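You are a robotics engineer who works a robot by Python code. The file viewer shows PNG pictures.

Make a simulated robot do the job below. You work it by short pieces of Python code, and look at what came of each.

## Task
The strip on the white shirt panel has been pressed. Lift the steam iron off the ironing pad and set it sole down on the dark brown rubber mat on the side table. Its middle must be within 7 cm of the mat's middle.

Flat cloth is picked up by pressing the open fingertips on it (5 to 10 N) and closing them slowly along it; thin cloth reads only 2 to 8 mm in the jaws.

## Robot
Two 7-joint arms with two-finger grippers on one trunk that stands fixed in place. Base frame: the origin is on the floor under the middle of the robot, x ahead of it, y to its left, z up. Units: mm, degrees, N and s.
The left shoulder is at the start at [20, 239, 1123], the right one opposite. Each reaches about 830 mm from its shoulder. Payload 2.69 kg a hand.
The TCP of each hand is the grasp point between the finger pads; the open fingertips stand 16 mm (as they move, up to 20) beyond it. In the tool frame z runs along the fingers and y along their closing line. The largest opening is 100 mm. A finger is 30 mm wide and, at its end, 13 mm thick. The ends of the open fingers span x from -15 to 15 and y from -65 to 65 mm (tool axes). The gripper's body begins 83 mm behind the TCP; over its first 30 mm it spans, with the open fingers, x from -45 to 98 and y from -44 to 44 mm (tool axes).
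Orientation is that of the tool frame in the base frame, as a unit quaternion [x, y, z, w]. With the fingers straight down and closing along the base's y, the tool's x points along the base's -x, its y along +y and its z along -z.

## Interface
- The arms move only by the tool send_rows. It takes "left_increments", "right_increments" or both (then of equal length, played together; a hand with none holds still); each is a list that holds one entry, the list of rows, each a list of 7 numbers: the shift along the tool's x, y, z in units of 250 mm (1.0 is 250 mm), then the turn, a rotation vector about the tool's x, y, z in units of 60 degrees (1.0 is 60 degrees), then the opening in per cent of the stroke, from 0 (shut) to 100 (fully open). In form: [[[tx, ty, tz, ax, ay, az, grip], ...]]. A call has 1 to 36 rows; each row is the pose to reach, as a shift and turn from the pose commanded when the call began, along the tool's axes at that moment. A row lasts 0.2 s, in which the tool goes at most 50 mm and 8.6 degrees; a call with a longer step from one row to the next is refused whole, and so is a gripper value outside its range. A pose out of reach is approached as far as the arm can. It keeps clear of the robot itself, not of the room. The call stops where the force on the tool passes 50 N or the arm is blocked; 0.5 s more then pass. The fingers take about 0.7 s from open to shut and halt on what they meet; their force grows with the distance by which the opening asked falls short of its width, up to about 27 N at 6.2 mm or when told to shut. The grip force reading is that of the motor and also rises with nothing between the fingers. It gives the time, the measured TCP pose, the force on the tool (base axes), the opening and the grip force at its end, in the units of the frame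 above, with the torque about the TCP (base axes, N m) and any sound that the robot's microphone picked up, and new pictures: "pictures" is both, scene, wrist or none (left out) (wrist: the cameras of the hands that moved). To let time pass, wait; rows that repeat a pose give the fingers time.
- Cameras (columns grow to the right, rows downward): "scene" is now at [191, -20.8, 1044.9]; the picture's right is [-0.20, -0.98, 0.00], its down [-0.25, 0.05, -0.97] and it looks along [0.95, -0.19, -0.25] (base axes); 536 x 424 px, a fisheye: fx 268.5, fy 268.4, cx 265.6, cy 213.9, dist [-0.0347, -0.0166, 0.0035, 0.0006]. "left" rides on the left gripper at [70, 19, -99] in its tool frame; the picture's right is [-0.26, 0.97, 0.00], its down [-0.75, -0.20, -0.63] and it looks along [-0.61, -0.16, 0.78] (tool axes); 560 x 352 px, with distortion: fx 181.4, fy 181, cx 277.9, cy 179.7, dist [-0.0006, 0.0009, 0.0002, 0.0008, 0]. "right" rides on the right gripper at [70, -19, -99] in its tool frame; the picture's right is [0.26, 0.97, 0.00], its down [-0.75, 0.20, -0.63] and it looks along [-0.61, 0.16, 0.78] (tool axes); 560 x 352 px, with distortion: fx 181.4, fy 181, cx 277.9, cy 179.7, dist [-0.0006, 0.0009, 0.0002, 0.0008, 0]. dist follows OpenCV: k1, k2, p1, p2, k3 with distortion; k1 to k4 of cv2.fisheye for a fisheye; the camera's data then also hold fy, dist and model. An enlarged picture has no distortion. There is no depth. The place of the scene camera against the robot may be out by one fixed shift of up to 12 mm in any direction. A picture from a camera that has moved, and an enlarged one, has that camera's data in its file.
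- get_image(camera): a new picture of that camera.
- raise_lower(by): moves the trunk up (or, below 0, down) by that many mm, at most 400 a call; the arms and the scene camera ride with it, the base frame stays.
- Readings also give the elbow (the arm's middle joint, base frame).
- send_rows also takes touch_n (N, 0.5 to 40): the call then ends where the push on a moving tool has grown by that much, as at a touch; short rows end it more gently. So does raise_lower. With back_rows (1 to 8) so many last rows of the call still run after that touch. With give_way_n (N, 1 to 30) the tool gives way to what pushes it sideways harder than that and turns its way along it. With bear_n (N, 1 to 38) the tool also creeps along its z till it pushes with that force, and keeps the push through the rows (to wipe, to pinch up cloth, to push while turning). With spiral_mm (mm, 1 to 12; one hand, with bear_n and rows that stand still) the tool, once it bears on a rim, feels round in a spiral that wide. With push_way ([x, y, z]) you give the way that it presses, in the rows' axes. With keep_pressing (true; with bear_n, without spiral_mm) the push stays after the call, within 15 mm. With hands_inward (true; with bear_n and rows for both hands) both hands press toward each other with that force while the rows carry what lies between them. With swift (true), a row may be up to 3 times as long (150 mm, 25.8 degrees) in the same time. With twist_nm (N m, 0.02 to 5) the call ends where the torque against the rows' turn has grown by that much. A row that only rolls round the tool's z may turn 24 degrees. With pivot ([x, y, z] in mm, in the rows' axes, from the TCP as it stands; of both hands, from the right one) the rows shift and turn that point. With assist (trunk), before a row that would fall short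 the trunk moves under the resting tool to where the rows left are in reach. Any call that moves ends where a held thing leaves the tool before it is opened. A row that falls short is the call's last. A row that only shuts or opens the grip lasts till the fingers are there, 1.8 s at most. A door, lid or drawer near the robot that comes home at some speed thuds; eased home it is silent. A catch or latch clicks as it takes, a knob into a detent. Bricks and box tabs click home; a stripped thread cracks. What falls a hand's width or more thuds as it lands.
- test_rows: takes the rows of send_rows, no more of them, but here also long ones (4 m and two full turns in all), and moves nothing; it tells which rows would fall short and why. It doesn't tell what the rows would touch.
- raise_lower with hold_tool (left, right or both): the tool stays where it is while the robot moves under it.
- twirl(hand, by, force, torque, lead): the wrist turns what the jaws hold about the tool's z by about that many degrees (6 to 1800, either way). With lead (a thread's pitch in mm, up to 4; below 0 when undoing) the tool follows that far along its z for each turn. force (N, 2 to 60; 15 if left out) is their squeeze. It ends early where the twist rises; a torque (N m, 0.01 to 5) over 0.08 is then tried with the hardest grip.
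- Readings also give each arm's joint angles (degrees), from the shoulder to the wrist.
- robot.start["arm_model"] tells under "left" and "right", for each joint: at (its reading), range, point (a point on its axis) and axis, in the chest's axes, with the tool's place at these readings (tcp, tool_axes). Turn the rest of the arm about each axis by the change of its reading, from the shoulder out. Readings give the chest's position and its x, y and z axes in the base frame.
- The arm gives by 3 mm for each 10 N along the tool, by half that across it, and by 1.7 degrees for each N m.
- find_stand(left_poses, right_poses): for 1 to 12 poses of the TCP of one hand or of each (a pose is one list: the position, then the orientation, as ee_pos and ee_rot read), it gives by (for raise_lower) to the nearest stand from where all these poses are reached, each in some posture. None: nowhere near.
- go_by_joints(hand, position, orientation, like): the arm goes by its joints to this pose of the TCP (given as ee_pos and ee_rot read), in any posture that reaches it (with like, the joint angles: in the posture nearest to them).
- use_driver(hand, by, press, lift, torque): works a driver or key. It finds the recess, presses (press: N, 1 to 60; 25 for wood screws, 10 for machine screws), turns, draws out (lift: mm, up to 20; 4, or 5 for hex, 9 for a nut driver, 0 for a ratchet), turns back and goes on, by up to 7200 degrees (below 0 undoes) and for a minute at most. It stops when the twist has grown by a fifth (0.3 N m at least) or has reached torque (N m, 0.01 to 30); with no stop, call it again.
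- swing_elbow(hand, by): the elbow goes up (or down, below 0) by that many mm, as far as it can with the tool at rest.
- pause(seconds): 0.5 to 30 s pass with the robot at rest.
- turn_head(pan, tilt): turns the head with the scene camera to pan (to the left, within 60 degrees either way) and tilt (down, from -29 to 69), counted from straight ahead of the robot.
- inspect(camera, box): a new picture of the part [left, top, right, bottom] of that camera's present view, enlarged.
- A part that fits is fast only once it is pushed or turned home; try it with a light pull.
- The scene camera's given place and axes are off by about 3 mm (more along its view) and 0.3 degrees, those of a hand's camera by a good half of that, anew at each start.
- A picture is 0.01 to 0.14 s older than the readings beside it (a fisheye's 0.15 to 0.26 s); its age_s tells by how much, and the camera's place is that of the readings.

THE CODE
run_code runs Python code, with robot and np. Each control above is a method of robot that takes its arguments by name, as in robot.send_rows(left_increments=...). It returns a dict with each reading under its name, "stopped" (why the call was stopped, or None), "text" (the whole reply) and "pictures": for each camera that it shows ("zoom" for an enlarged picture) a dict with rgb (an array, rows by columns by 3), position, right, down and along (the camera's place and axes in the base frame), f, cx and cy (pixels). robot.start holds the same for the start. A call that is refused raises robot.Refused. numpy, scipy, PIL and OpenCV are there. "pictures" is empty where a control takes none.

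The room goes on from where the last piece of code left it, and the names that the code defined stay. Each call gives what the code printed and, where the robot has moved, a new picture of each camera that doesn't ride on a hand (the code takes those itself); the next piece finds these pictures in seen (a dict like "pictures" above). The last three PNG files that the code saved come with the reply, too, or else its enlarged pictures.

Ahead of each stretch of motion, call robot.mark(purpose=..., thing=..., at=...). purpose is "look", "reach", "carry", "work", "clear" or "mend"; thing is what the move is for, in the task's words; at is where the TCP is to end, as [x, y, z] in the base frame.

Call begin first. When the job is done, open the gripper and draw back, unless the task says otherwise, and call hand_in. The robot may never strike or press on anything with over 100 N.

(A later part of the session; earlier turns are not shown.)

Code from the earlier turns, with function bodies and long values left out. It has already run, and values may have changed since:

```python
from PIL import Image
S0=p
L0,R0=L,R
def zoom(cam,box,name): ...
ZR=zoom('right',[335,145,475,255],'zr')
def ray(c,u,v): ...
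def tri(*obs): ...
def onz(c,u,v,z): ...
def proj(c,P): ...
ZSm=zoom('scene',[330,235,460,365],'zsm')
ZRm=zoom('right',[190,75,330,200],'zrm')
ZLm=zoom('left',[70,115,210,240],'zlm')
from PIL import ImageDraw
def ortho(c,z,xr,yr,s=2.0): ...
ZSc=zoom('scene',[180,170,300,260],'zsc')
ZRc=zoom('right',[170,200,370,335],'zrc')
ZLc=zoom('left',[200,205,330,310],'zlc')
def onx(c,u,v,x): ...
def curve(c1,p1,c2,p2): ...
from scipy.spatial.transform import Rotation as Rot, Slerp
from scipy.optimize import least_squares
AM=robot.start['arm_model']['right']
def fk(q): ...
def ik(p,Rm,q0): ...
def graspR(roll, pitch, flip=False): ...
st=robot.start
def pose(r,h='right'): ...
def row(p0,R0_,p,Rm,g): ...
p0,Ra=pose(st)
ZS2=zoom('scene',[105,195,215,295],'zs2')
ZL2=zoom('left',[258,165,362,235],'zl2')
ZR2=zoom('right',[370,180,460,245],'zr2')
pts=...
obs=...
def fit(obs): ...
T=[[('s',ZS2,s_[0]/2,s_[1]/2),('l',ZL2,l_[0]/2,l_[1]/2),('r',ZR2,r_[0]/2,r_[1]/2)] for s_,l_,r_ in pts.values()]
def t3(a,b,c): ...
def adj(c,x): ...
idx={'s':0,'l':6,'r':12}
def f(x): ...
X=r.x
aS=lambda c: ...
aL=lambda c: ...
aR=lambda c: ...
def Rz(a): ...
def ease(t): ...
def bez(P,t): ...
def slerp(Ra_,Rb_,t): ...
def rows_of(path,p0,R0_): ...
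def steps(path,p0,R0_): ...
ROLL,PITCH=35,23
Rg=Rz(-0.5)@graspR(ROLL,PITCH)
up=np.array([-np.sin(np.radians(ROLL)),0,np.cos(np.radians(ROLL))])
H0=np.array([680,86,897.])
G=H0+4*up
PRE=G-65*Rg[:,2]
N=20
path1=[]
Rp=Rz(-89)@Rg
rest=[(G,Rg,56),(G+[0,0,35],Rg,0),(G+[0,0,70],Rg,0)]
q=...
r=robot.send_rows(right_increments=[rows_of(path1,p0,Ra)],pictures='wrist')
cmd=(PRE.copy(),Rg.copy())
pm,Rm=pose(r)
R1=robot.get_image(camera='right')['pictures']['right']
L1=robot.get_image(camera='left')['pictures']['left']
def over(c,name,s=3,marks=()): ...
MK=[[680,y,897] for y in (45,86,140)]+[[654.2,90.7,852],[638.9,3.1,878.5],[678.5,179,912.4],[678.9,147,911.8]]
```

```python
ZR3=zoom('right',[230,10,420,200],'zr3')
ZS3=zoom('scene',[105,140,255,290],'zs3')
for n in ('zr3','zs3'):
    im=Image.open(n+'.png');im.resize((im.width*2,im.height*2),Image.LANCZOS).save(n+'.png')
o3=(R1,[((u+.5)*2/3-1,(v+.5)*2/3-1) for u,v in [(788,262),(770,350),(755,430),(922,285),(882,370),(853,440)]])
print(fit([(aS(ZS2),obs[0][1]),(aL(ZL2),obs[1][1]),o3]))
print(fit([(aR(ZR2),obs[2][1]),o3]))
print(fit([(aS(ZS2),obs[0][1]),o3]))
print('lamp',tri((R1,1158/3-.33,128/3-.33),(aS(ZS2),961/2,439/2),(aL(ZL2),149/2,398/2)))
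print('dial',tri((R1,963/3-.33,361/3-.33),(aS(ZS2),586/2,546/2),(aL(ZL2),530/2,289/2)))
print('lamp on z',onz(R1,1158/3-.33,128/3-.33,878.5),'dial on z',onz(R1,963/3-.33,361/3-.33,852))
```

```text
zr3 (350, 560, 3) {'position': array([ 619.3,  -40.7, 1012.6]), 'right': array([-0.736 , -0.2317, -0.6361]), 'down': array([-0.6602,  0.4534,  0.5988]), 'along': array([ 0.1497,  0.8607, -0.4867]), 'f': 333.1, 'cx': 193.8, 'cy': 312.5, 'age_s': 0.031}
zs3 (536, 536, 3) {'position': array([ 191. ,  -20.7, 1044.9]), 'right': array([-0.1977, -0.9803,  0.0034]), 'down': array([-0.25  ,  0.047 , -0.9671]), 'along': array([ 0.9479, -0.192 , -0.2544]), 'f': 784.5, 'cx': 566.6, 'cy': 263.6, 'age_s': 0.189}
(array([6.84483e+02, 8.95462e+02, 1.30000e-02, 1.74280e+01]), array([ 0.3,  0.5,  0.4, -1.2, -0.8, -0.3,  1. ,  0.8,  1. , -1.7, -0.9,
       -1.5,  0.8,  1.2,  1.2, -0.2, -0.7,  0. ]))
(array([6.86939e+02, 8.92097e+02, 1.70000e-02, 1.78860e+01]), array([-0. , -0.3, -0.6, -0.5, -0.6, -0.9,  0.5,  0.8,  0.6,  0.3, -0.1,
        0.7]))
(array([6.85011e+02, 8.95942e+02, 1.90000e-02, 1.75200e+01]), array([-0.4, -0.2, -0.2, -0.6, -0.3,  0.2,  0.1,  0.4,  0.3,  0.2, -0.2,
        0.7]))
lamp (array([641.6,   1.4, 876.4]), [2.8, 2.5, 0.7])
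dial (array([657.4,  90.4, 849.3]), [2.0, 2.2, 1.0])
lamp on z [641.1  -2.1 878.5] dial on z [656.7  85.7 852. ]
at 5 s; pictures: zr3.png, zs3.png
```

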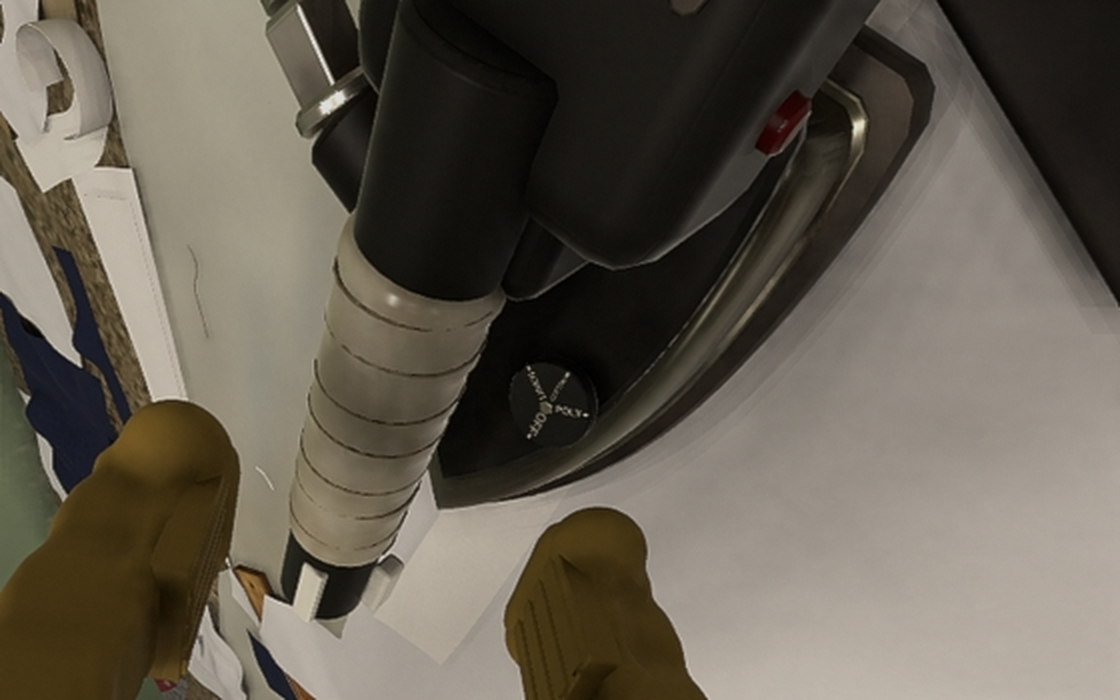

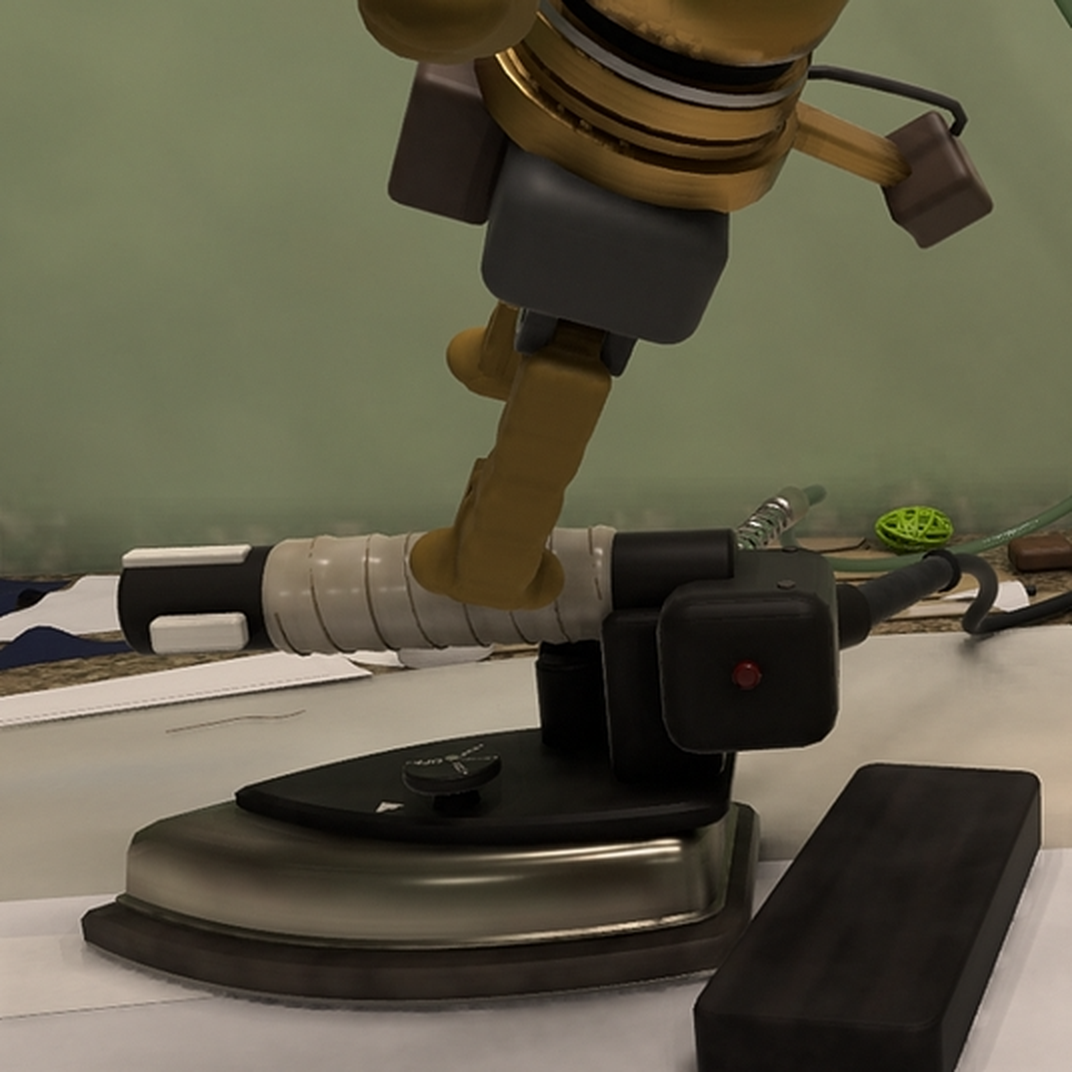

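```python
Rt0=pose(st)[1];Rt1=Rm.copy()
def camadj(k,c,x):
    if k=='r1':
        M=Rt1@Rt0.T;return adj(c,np.r_[M@x[12:15],M@x[15:18]]+x[18:24])
    return adj(c,x[idx[k]:idx[k]+6])
T2=[list(t) for t in T]
T2[0].append(('r1',ZR3,781/2,122/2));T2[1].append(('r1',ZR3,545/2,408/2));T2[2].append(('r1',ZR3,528/2,437/2));T2[3].append(('r1',ZR3,304/2,618/2));T2[4].append(('r1',ZR3,316/2,570/2))
sil=[('s',)+obs[0],('l',)+obs[1],('r',)+obs[2],('r1',ZR3,[(333,275),(310,390),(291,500),(492,325),(452,420),(415,500)])]
def f2(x,show=False):
    out=[]
    for t in T2:
        A=np.zeros((3,3));b=np.zeros(3);rs=[]
        for k,c,u,v in t:
            o,d=ray(camadj(k,c,x),u,v);M=np.eye(3)-np.outer(d,d);A+=M;b+=M@o;rs.append((o,M))
        P=np.linalg.solve(A,b)
        if show:print(P.round(1),[round(np.linalg.norm(M@(P-o)),1) for o,M in rs])
        for o,M in rs: out+=list(M@(P-o)/0.7)
    A=np.array([x[24],90,x[25]]);D=np.array([x[26],1,0]);D/=np.linalg.norm(D)
    for k,c,ps in sil:
        for u,v in ps:
            o,d=ray(camadj(k,c,x),u/2,v/2);n=np.cross(d,D);n/=np.linalg.norm(n);out.append((abs((o-A)@n)-x[27])/0.7)
    return np.r_[out,x[:24]/np.array([7,7,7,.3,.3,.3]+[1.7,1.7,1.7,.2,.2,.2]*2+[.7,.7,.7,.1,.1,.1])]
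rr=least_squares(f2,np.r_[X,np.zeros(6),684,895,0,17],loss='soft_l1');X2=rr.x;print(X2.round(2));f2(X2,True)
Hh=np.array([X2[24],84,X2[25]]);G=Hh+3*up
off=PRE-pm
Gc=G+off
print(G,Gc)
path2=[(PRE+(Gc-PRE)*ease(s),Rg,56) for s in np.linspace(0,1,7)[1:]]
rest=[(Gc+[0,0,35],Rg,0),(Gc+[0,0,70],Rg,0)]
for s in np.linspace(0,1,9)[1:]:
    rest.append((bez([Gc+[0,0,70],[650,-150,975],[606,-376,960]],s),Rz(-89*s)@Rg,0))
rest.append((np.array([606,-376,843.]),Rp,0))
print(robot.test_rows(right_increments=[rows_of(path2+rest,*cmd)])['text'])
```

```text
[ 4.2000e-01 -2.8300e+00 -6.3300e+00 -1.8000e-01  0.0000e+00  1.4000e-01
  1.8900e+00 -1.0700e+00  3.1800e+00 -1.3000e-01 -4.0000e-02 -1.0000e-01
  1.8100e+00  1.0000e-01 -2.5600e+00 -1.4000e-01 -9.0000e-02 -6.0000e-02
 -1.4000e-01  3.2000e-01 -3.0000e-02  2.0000e-02  1.0000e-02 -1.0000e-02
  6.8426e+02  8.9627e+02  2.0000e-02  1.7310e+01]
[641.7   1.6 878. ] [np.float64(0.5), np.float64(0.3), np.float64(0.4), np.float64(0.4)]
[657.1  89.4 851.4] [np.float64(0.4), np.float64(0.5), np.float64(0.1), np.float64(0.1)]
[657.1 101.8 851. ] [np.float64(0.3), np.float64(0.2), np.float64(0.2), np.float64(0.1)]
[681.3 178.  911.5] [np.float64(0.8), np.float64(0.6), np.float64(0.6), np.float64(0.3)]
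[681.7 145.9 910.9] [np.float64(0.3), np.float64(0.1), np.float64(0.2), np.float64(0.3)]
[ 660.8 -409.9  736.5] [np.float64(0.6), np.float64(0.9), np.float64(0.8)]
[ 486.7 -389.9  730.3] [np.float64(0.8), np.float64(0.8), np.float64(0.2)]
[ 446.6 -256.6  789.2] [np.float64(0.3), np.float64(0.6), np.float64(0.8)]
[435.8 -82.4 782.7] [np.float64(0.4), np.float64(0.7), np.float64(0.8)]
[643.2 348.5 788.3] [np.float64(2.6), np.float64(2.4), np.float64(1.6)]
[1119.5  -75.3  794.7] [np.float64(0.6), np.float64(0.6), np.float64(0.4)]
[798.2 -67.5 861.7] [np.float64(0.4), np.float64(0.8), np.float64(0.5)]
[1148.8 -288.2  781.4] [np.float64(0.4), np.float64(0.5), np.float64(0.3)]
[ 409.9 -302.   725.4] [np.float64(0.8), np.float64(1.5), np.float64(1.0)]
[682.53871397  84.         898.73037141] [684.90538951  83.202927   898.8191527 ]
every row is in reach
at 5 s; pictures: scene
```

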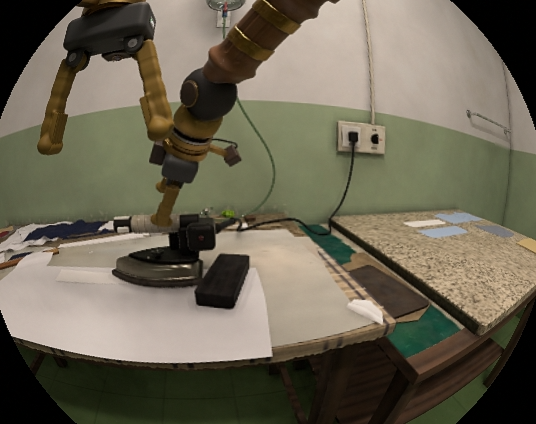

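```python
robot.mark(purpose='reach',thing='steam iron',at=[float(v) for v in G])
r=robot.send_rows(right_increments=[rows_of(path2,*cmd)],pictures='wrist')
cmd=(Gc.copy(),Rg.copy())
def brief(r):
    print({k:(np.round(r[k],3).tolist() if not isinstance(r[k],(str,type(None))) else r[k]) for k in r if k.startswith('right') or k in('stopped','time_s','chest position') or 'sound' in k})
brief(r)
pm,Rm=pose(r);print(pm-G)
R2=r['pictures']['right'];over(R2,'r_open.png',2)
if r['stopped'] is None and np.linalg.norm(pm-G)<4 and np.linalg.norm(r['right_ft_force'])<3:
    r=robot.send_rows(right_increments=[[[0,0,0,0,0,0,42],[0,0,0,0,0,0,32],[0,0,0,0,0,0,0]]],pictures='wrist')
    print(r['text'])
    R3=r['pictures']['right'];over(R3,'r.png',2)
ZS4=zoom('scene',[105,140,255,290],'zs4')
im=Image.open('zs4.png');im.resize((im.width*2,im.height*2),Image.LANCZOS).save('zs4.png')
```

```text
{'stopped': None, 'time_s': 6.9, 'right_ee_pos': [683.1, 83.9, 897.6], 'right_ee_rot': [0.701, -0.622, 0.075, -0.34], 'right_ft_force': [0.0, 0.3, -0.5], 'right_ft_torque': [-0.02, 0.01, 0.0], 'right_gripper_width': 55.4, 'right_grip_force': 0.1, 'right_joint angles': [104.5, -13.5, 31.9, 46.9, -34.5, -21.2, -57.6], 'right_elbow': [324.5, -149.0, 1177.6], "right joints allow a turn about the tool's z of": [120.0, -120.0], 'chest position': [19.6, -0.8, 1122.8]}
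[ 0.56128603 -0.1        -1.13037141]
time_s: 8.3
left_ee_pos: [422.9, 83.4, 1058.4]
left_ee_rot: [0.0, 1.0, 0.001, -0.001]
left_ft_force: [1.2, -0.2, 0.8]
left_mean force: [-0.05, 0.02, 0.12]
left_ft_torque: [-0.01, 0.02, 0.01]
left_gripper_width: 100.1
left_grip_force: 0.1
left_joint angles: [157.6, -3.5, 25.0, 101.8, -8.2, -55.9, 29.1]
left_elbow: [166.1, 204.9, 1412.3]
right_ee_pos: [683.4, 84.3, 896.2]
right_ee_rot: [0.702, -0.623, 0.069, -0.338]
right_ft_force: [-2.4, 0.1, -0.3]
right_mean force: [-1.29, 0.29, -0.42]
right_ft_torque: [-0.02, 0.05, 0.01]
right_gripper_width: 28.9
right_grip_force: 26.7
right_joint angles: [103.7, -13.1, 32.9, 46.0, -34.3, -22.1, -58.8]
right_elbow: [327.0, -150.8, 1174.5]
right joints allow a turn about the tool's z of: [120.0, -120.0]
trunk travel left (down, up): [-350.0, 340.0]
chest position: [19.7, -0.6, 1122.8]
chest axes: [[0.9998, -0.0001, -0.0174], [0.0001, 1.0, -0.0002], [0.0174, 0.0002, 0.9998]]
head pan, tilt: [-11.4, 13.8]
zs4 (536, 536, 3) {'position': array([ 191.2,  -20.6, 1044.9]), 'right': array([-0.1976, -0.9803,  0.0036]), 'down': array([-0.2502,  0.0469, -0.9671]), 'along': array([ 0.9478, -0.192 , -0.2545]), 'f': 784.5, 'cx': 566.6, 'cy': 263.6, 'age_s': 0.179}
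at 8 s; pictures: scene, r_open.png, r.png, zs4.png
```

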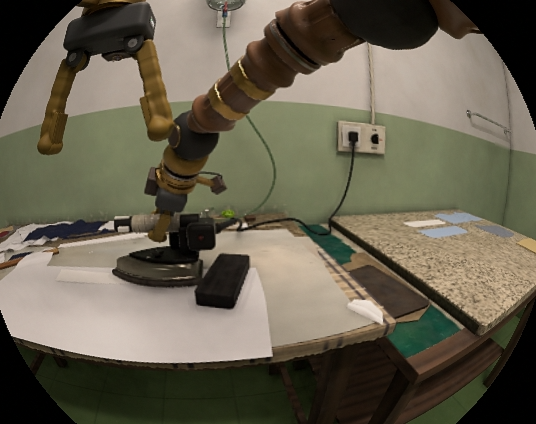

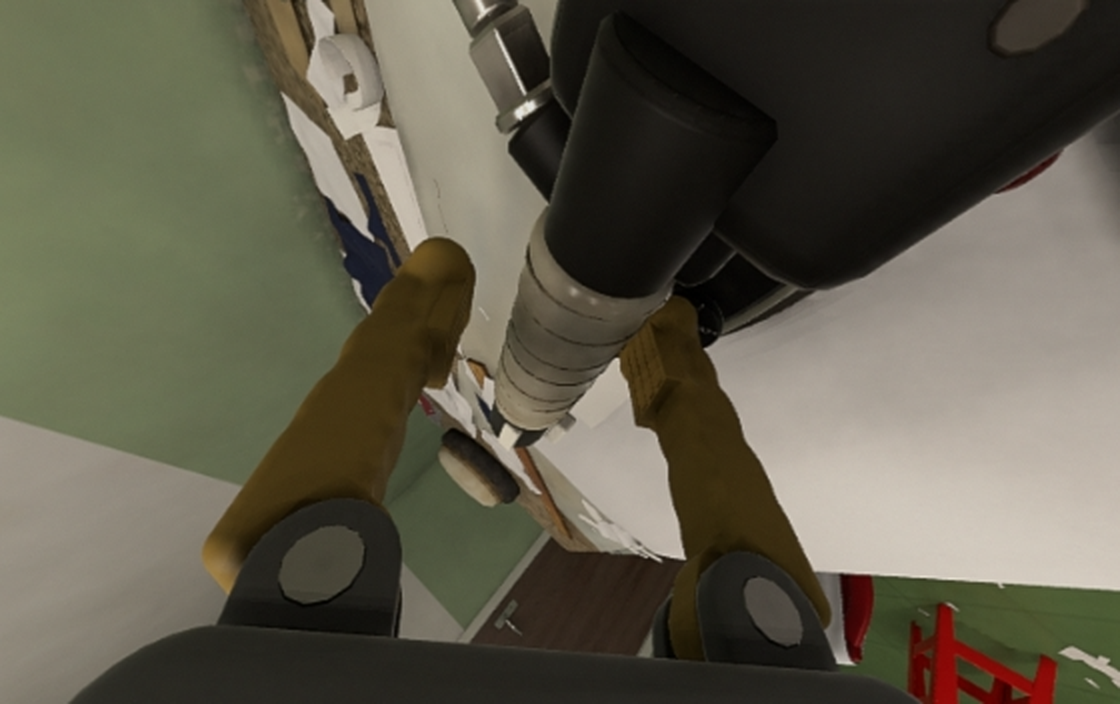

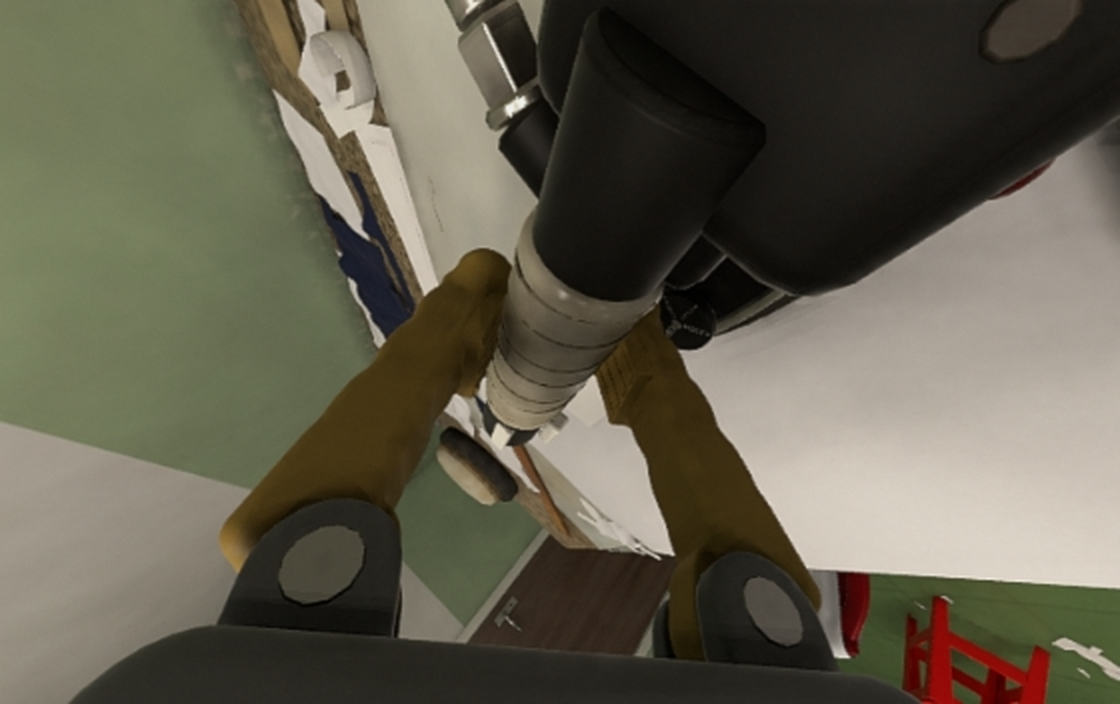

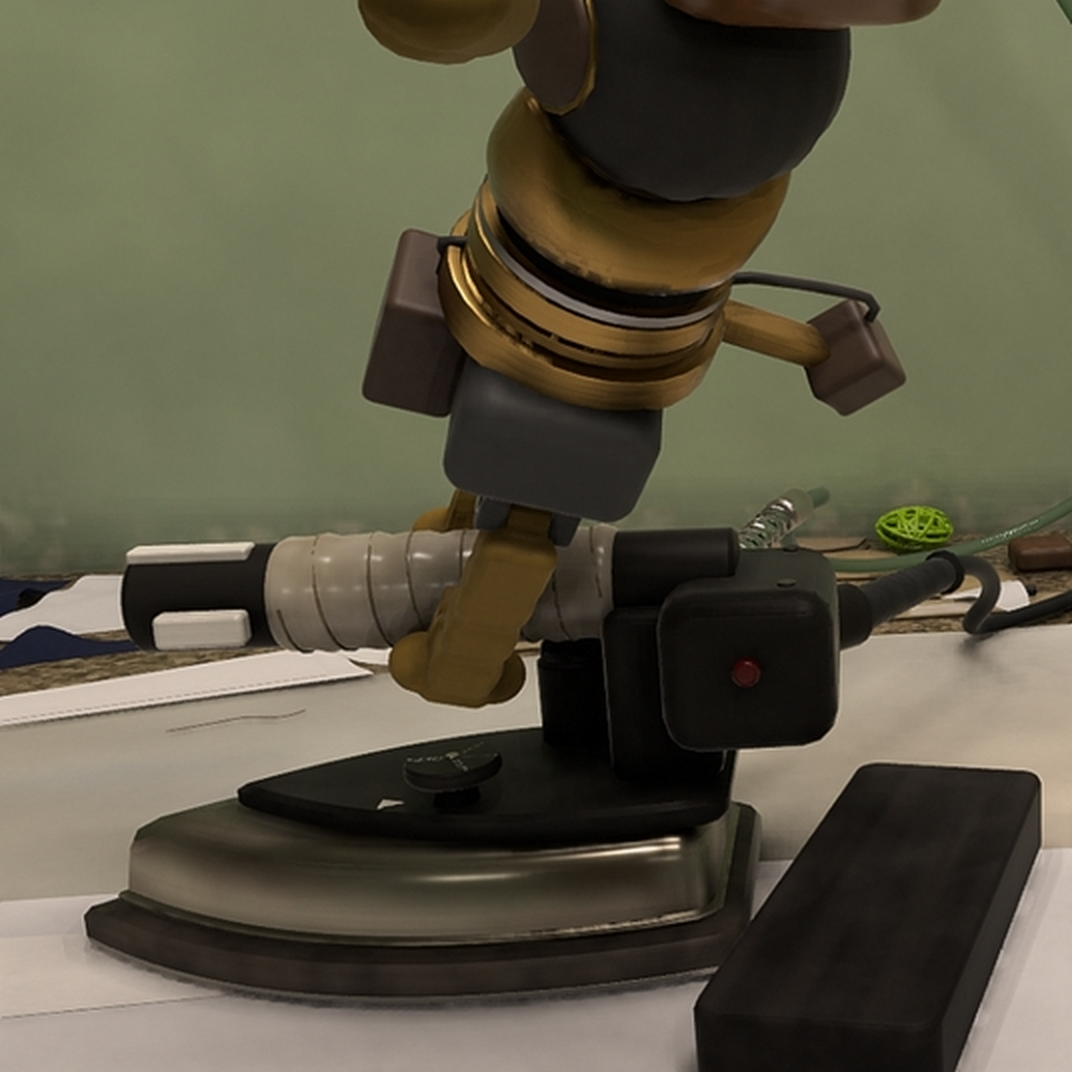

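```python
pg,Rgm=pose(r)
robot.mark(purpose='carry',thing='steam iron',at=[606.,-376.,843.])
LIFT=Gc+[-4,2,75]
path3=[(Gc+(LIFT-Gc)*ease(s),Rg,0) for s in np.linspace(0,1,9)[1:]]
r=robot.send_rows(right_increments=[rows_of(path3,*cmd)],pictures='wrist')
cmd=(LIFT.copy(),Rg.copy())
brief(r)
pm,Rm=pose(r);print(pm-LIFT,np.degrees(Rot.from_matrix(Rm@Rgm.T).as_rotvec()))
R4=robot.get_image(camera='right')['pictures']['right'];over(R4,'r.png',2)
ZS5=zoom('scene',[100,125,260,300],'zs5')
ZL5=zoom('left',[230,150,390,270],'zl5')
for n in ('zs5','zl5'):
    im=Image.open(n+'.png');im.resize((im.width*2,im.height*2),Image.LANCZOS).save(n+'.png')
```

```text
{'stopped': None, 'time_s': 11.2, 'right_ee_pos': [678.5, 85.0, 973.7], 'right_ee_rot': [0.701, -0.624, 0.073, -0.338], 'right_ft_force': [0.9, -0.2, -21.1], 'right_ft_torque': [-0.12, 0.17, -0.04], 'right_gripper_width': 28.9, 'right_grip_force': 26.9, 'right_joint angles': [114.2, -11.9, 34.6, 51.8, -32.3, -26.5, -56.9], 'right_elbow': [314.9, -157.2, 1227.3], "right joints allow a turn about the tool's z of": [100.0, -120.0], 'chest position': [21.4, 0.7, 1122.5]}
[-2.40538951 -0.202927   -0.1191527 ] [-0.23888972 -0.29090695 -0.30671836]
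zs5 (536, 536, 3) {'position': array([ 193. ,  -20.6, 1044.5]), 'right': array([-0.1976, -0.9803,  0.004 ]), 'down': array([-0.252 ,  0.0468, -0.9666]), 'along': array([ 0.9473, -0.192 , -0.2563]), 'f': 663.6, 'cx': 528.7, 'cy': 272.5, 'age_s': 0.192}
zl5 (350, 560, 3) {'position': array([ 354. ,  100.8, 1157.4]), 'right': array([ 2.596e-01,  9.657e-01, -5.000e-04]), 'down': array([ 0.7527, -0.2021,  0.6265]), 'along': array([ 0.6049, -0.1631, -0.7794]), 'f': 527.5, 'cx': 186.8, 'cy': 86.5, 'age_s': 0.028}
at 11 s; pictures: scene, r.png, zs5.png, zl5.png
```

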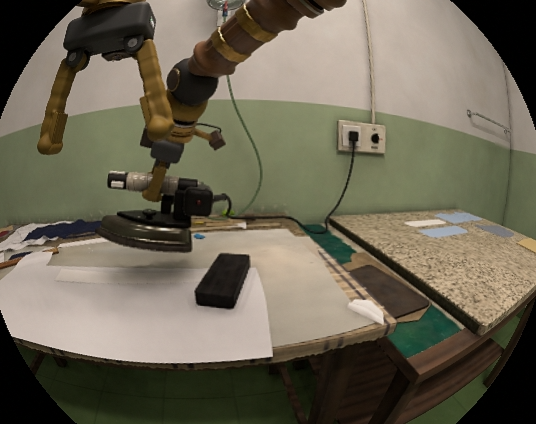

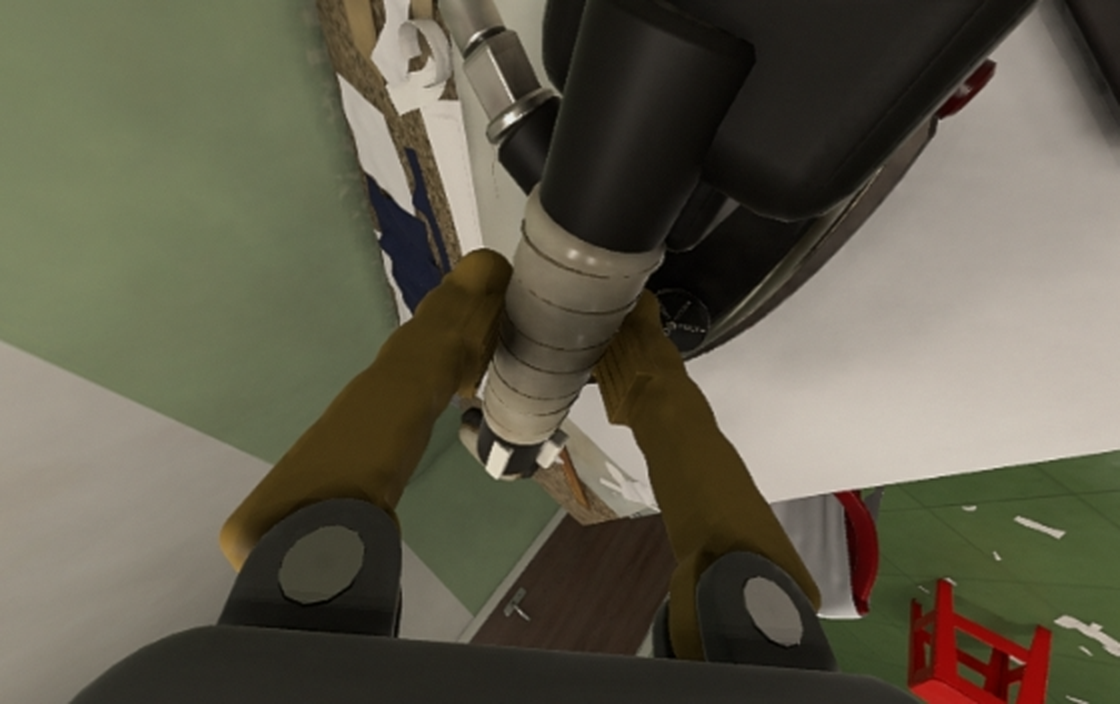

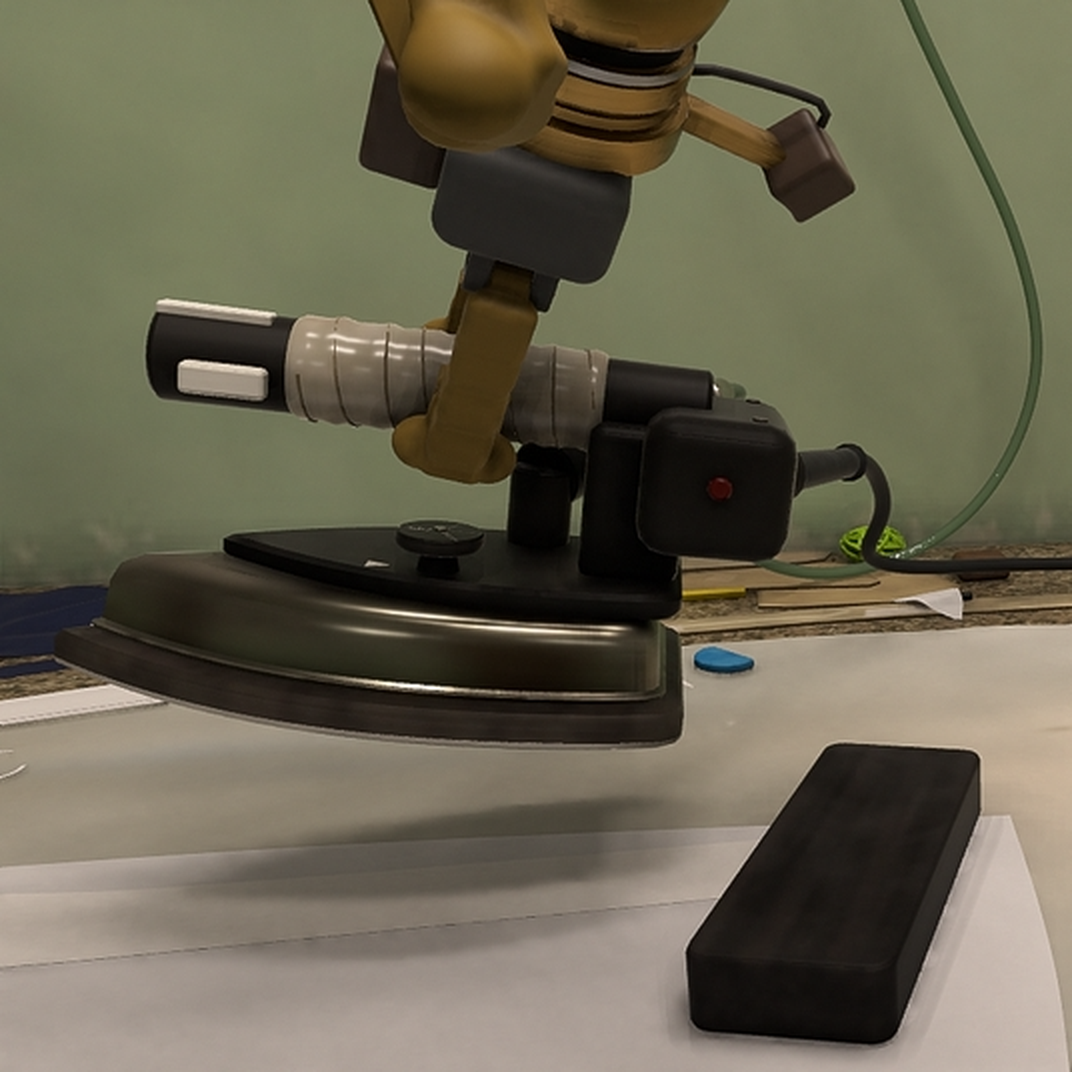

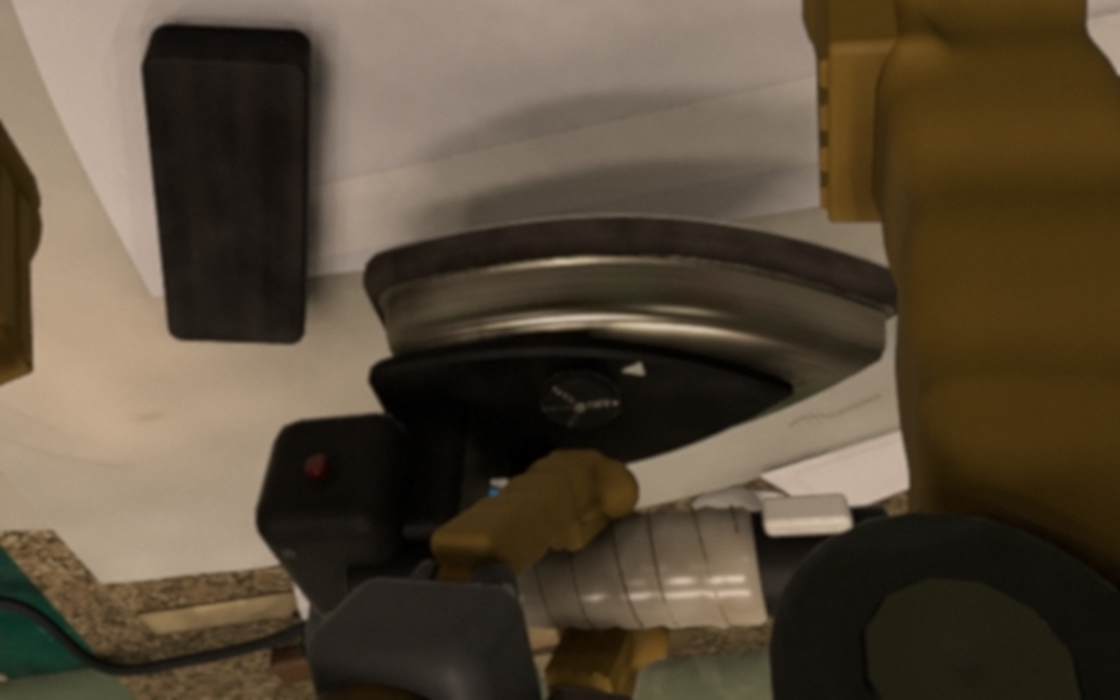

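```python
aS=lambda c:adj(c,X2[:6]);aL=lambda c:adj(c,X2[6:12])
def aR(c):
    Rc=np.array([c['right'],c['down'],c['along']]).T;Rc0=np.array([R0['right'],R0['down'],R0['along']]).T;M=Rc@Rc0.T
    return adj(c,np.r_[M@X2[12:15],M@X2[15:18]])
IR={'lamp':[641.7,1.6,878],'dial':[657.1,89.4,851.4],'off':[657.1,101.8,851],'tf':[681.3,178,911.5],'tr':[681.7,145.9,910.9],'relief':[798.2,-67.5,861.7]}
IR['tip']=tri((aS(ZS2),113/2,755/2),(aL(ZL2),968/2,125/2))[0]
IR['tri']=tri((aS(ZS2),503/2,608/2),(aL(ZL2),602/2,236/2))[0]
IR['cover']=tri((aS(ZS2),309/2,592/2),(aL(ZL2),812/2,261/2))[0]
IR['screw']=tri((aS(ZS2),1012/2,324/2),(aL(ZL2),113/2,526/2))[0]
print(IR)
IR={k:np.array(v,float) for k,v in IR.items()}
def ironfit(ob,x0):
    def f(x):
        Rr=Rot.from_rotvec(np.radians(x[3:])).as_matrix()
        return np.concatenate([(proj(c,x[:3]+Rr@(IR[k]-Hh))-[u,v])/c['f']*np.linalg.norm(x[:3]-c['position']) for k,c,u,v in ob])
    s=least_squares(f,x0,loss='soft_l1');return s.x,s.fun.round(1)
ob=[(k,aS(ZS5),u/2,v/2) for k,u,v in (('lamp',719,488),('dial',441,528),('tf',158,304),('tr',273,316),('relief',852,462),('tip',56,640),('tri',374,564),('cover',225,541),('screw',760,420))]
ob+=[(k,aL(ZL5),u/2,v/2) for k,u,v in (('lamp',316,466),('dial',580,408),('off',617,403),('tri',636,370),('cover',792,389),('screw',289,553))]
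ob+=[(k,aR(R4),u/2-.25,v/2-.25) for k,u,v in (('dial',671,327),('tf',493,474),('tr',501,448))]
x,res=ironfit(ob,np.r_[pm,0,0,0]);print(x.round(1),res)
Ri=Rot.from_rotvec(np.radians(x[3:])).as_matrix();Pi=x[:3]
print('axes fwd',Ri@[0,1,0],'right',Ri@[1,0,0],'up',Ri@[0,0,1],'closing',Rm[:,1])
# sole outline (as it stood at the start), mirrored about the iron's middle line
for z in (786,789):
    print([onz(aL(ZL2),u/2,v/2,z) for u,v in ((190,105),(400,42),(600,20),(800,45),(955,105))])
    print([onz(aS(ZS2),u/2,v/2,z) for u,v in ((118,785),(300,848),(550,868),(900,828))])
print('block top',tri((aS(ZS5),692/2,948/2),(aL(ZL5),305/2,66/2)),tri((aS(ZS5),828/2,746/2),(aL(ZL5),301/2,340/2)))
print('mat',[onz(aR(ZRm),u,v,736) for u,v in ((200,54),(357,88),(312,269),(205,268))])
```

```text
{'lamp': [641.7, 1.6, 878], 'dial': [657.1, 89.4, 851.4], 'off': [657.1, 101.8, 851], 'tf': [681.3, 178, 911.5], 'tr': [681.7, 145.9, 910.9], 'relief': [798.2, -67.5, 861.7], 'tip': array([681.3, 206.3, 796.7]), 'tri': array([656.6, 108.7, 838. ]), 'cover': array([679.9, 157.5, 835.9]), 'screw': array([655.7, -10.4, 901.1])}
[ 6.818e+02  8.360e+01  9.725e+02  8.900e+00 -1.000e-01  5.500e+00] [ 1.3 -0.5  0.3  0.4  0.7  0.1  0.4  1.5  0.1  0.3  0.5 -0.   0.6 -0.2
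  0.8 -0.6  0.9 -1.2  1.7  0.4  1.6 -0.7  1.3 -0.5  1.2 -0.7  1.5  0.4
  0.9 -0.3  0.5  0.7  0.2  1.5  0.7  0.7]
axes fwd [-0.09539083  0.98336108  0.15460137] right [0.99542463 0.09509215 0.00934315] up [ 0.00551368 -0.15478526  0.98793275] closing [-0.82521118  0.00688759 -0.56478233]
[array([631.1,  12.1, 786. ]), array([625.5,  69.5, 786. ]), array([632. , 119.7, 786. ]), array([653.1, 168. , 786. ]), array([683.4, 206. , 786. ])]
[array([686.4, 209.1, 786. ]), array([647.5, 155.8, 786. ]), array([628. ,  97.4, 786. ]), array([630.9,  20.7, 786. ])]
[array([628.8,  12.8, 789. ]), array([623.3,  69.7, 789. ]), array([629.7, 119.6, 789. ]), array([650.7, 167.5, 789. ]), array([680.7, 205.1, 789. ])]
[array([680.5, 206.3, 789. ]), array([642.1, 153.7, 789. ]), array([622.8,  96. , 789. ]), array([625.7,  20.2, 789. ])]
block top (array([565.5,  14.2, 816.2]), [0.4, 0.4]) (array([711.6, -32.4, 817.5]), [1.4, 1.4])
mat [array([ 514.3, -455. ,  736. ]), array([ 506.7, -315.8,  736. ]), array([ 713.3, -307.4,  736. ]), array([ 743.6, -426.5,  736. ])]
at 11 s; pictures: none, as the robot has not moved
```

```python
hp=np.array([(720,648),(780,618),(812,570),(823,515),(808,455),(775,405),(735,345),(703,280),(683,200),(673,120),(673,50)])/3
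for xx in (1000,1050,1090):
    Hs=np.array([[847,-7,880],[900,-12,860],[960,10,815],[1010,-40,808]]+[onx(aS(S0),u,v,xx) for u,v in hp])
    end=np.array([596-92,-380-165,828])
    print(xx,'hose length',np.linalg.norm(np.diff(Hs,axis=0),axis=1).sum().round(),'needed',np.linalg.norm(Hs[-1]-end).round(),Hs[-1])
H=curve(aS(S0),hp[:5],aL(ZLc),np.array([(750,345),(700,355),(640,387),(570,430),(510,477),(465,535),(432,600),(414,660)])/2)
print('blue cloth',[onz(aR(R0),u/3,v/3,768) for u,v in ((372,515),(392,570),(377,595),(377,622))])
YAW=-92.5
HOV=np.array([583,-381,926.])
Rh=Rz(YAW)@Rg
N=26;path4=[]
for i in range(1,N+1):
    s=ease(i/N)
    path4.append((bez([LIFT,[665,-100,982],[590,-381,1005],HOV],s),Rz(YAW*min(1,s**1.1))@Rg,0))
print(steps(path4,*cmd))
sole=np.array([[-55,-76],[55,-76],[-59,-15],[59,-15],[-52,36],[52,36],[-31,84],[31,84],[0,122]],float);sole=np.c_[sole,np.full(len(sole),-108.)]
for p,Rr,g in path4[1::3]+path4[-1:]:
    D=Rr@Rg.T;S=(p+D@(Pi-LIFT))+(D@Ri@sole.T).T
    print(p.round(),'heel L',S[0].round(),'heel R',S[1].round(),'tip',S[-1].round())
Rl=Rot.from_rotvec(np.radians(8.9)*(Rz(3)@[0,1,0])).as_matrix()@Rh
print(robot.test_rows(right_increments=[rows_of(path4+[(HOV-[0,0,70],Rh,0),(np.array([597,-380,843.]),Rl,0),(np.array([597,-380,843.])-100*Rl[:,2],Rl,50)],*cmd)])['text'])
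```

```text
1000 hose length 1018.0 needed 956.0 [1000.   -48.  1476.9]
1050 hose length 1078.0 needed 1000.0 [1050.   -49.5 1504. ]
1090 hose length 1144.0 needed 1037.0 [1090.   -50.7 1525.7]
(array([1079.3, -112.3,  797.5]), [0.1, 0.1])
(array([1099.1, -185.7,  825.4]), [0.0, 0.0])
(array([1089. , -221.2,  883.1]), [0.2, 0.2])
(array([1037.8, -216.3,  947.3]), [7.3, 7.3])
(array([ 868.3, -151.5, 1008.8]), [21.0, 21.0])
blue cloth [array([ 806.3, -739.7,  768. ]), array([ 883.2, -738.2,  768. ]), array([ 929.7, -763.8,  768. ]), array([ 979.5, -775.3,  768. ])]
(np.float64(34.9), np.float64(5.5))
[680.  76. 974.] heel L [632.  12. 854.] heel R [741.  20. 855.] tip [671. 211. 885.]
[675.  29. 977.] heel L [620. -29. 856.] heel R [730. -32. 857.] tip [680. 165. 887.]
[663. -51. 980.] heel L [598. -98. 860.] heel R [ 705. -121.  861.] tip [694.  81. 891.]
[ 643. -150.  983.] heel L [ 569. -180.  863.] heel R [ 667. -229.  864.] tip [706. -30. 894.]
[ 621. -249.  981.] heel L [ 541. -256.  861.] heel R [ 622. -331.  862.] tip [ 715. -151.  892.]
[ 602. -325.  971.] heel L [ 523. -309.  850.] heel R [ 579. -404.  851.] tip [ 719. -257.  881.]
[ 589. -367.  953.] heel L [ 517. -333.  833.] heel R [ 548. -438.  834.] tip [ 720. -329.  864.]
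[ 584. -380.  934.] heel L [ 518. -334.  814.] heel R [ 531. -443.  815.] tip [ 719. -366.  845.]
[ 583. -381.  926.] heel L [ 520. -331.  806.] heel R [ 526. -441.  807.] tip [ 718. -376.  837.]
[ 583. -381.  926.] heel L [ 520. -331.  806.] heel R [ 526. -441.  807.] tip [ 718. -376.  837.]
every row is in reach
at 11 s; pictures: scene
```

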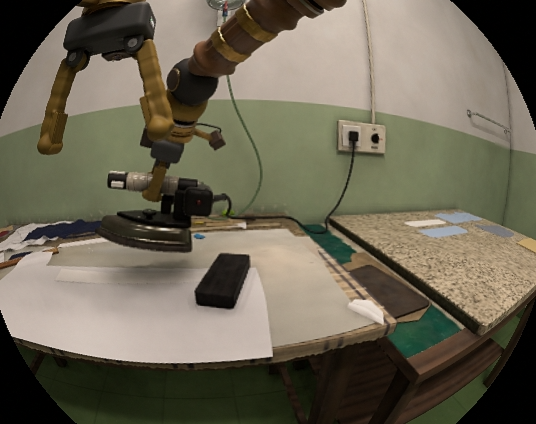

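```python
robot.mark(purpose='carry',thing='steam iron',at=[596.,-380.,844.])
r=robot.send_rows(right_increments=[rows_of(path4,*cmd)],pictures='wrist')
cmd=(HOV.copy(),Rh.copy())
brief(r)
pm,Rm=pose(r);print(pm-HOV,np.degrees(Rot.from_matrix(Rm@Rh.T).as_rotvec()))
R5=robot.get_image(camera='right')['pictures']['right'];over(R5,'r.png',3)
ZS6=zoom('scene',[320,160,490,345],'zs6')
ZL6=zoom('left',[40,130,220,280],'zl6')
for n in ('zs6','zl6'):
    im=Image.open(n+'.png');im.resize((im.width*2,im.height*2),Image.LANCZOS).save(n+'.png')
```

```text
{'stopped': None, 'time_s': 17.4, 'right_ee_pos': [579.2, -381.7, 925.9], 'right_ee_rot': [-0.039, 0.937, -0.295, 0.183], 'right_ft_force': [0.5, 0.9, -21.1], 'right_ft_torque': [0.15, 0.16, 0.33], 'right_gripper_width': 29.0, 'right_grip_force': 26.4, 'right_joint angles': [128.4, -11.4, -17.5, 93.7, -46.6, -18.0, 40.0], 'right_elbow': [287.1, -181.5, 1296.3], "right joints allow a turn about the tool's z of": [60.0, -230.0], 'chest position': [22.6, -0.2, 1122.3]}
[-3.8 -0.7 -0.1] [0.45669137 0.09599917 0.49103378]
zs6 (536, 536, 3) {'position': array([ 192.8,  -21.6, 1043.7]), 'right': array([-0.1975, -0.9803,  0.0028]), 'down': array([-0.2518,  0.0479, -0.9666]), 'along': array([ 0.9474, -0.1916, -0.2563]), 'f': 449.6, 'cx': -93.4, 'cy': 149.0, 'age_s': 0.172}
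zl6 (350, 560, 3) {'position': array([ 356. ,  100.7, 1157.6]), 'right': array([0.2579, 0.9662, 0.0011]), 'down': array([ 0.7537, -0.2018,  0.6255]), 'along': array([ 0.6046, -0.1605, -0.7802]), 'f': 421.9, 'cx': 624.5, 'cy': 116.0, 'age_s': 0.041}
at 18 s; pictures: scene, r.png, zs6.png, zl6.png
```

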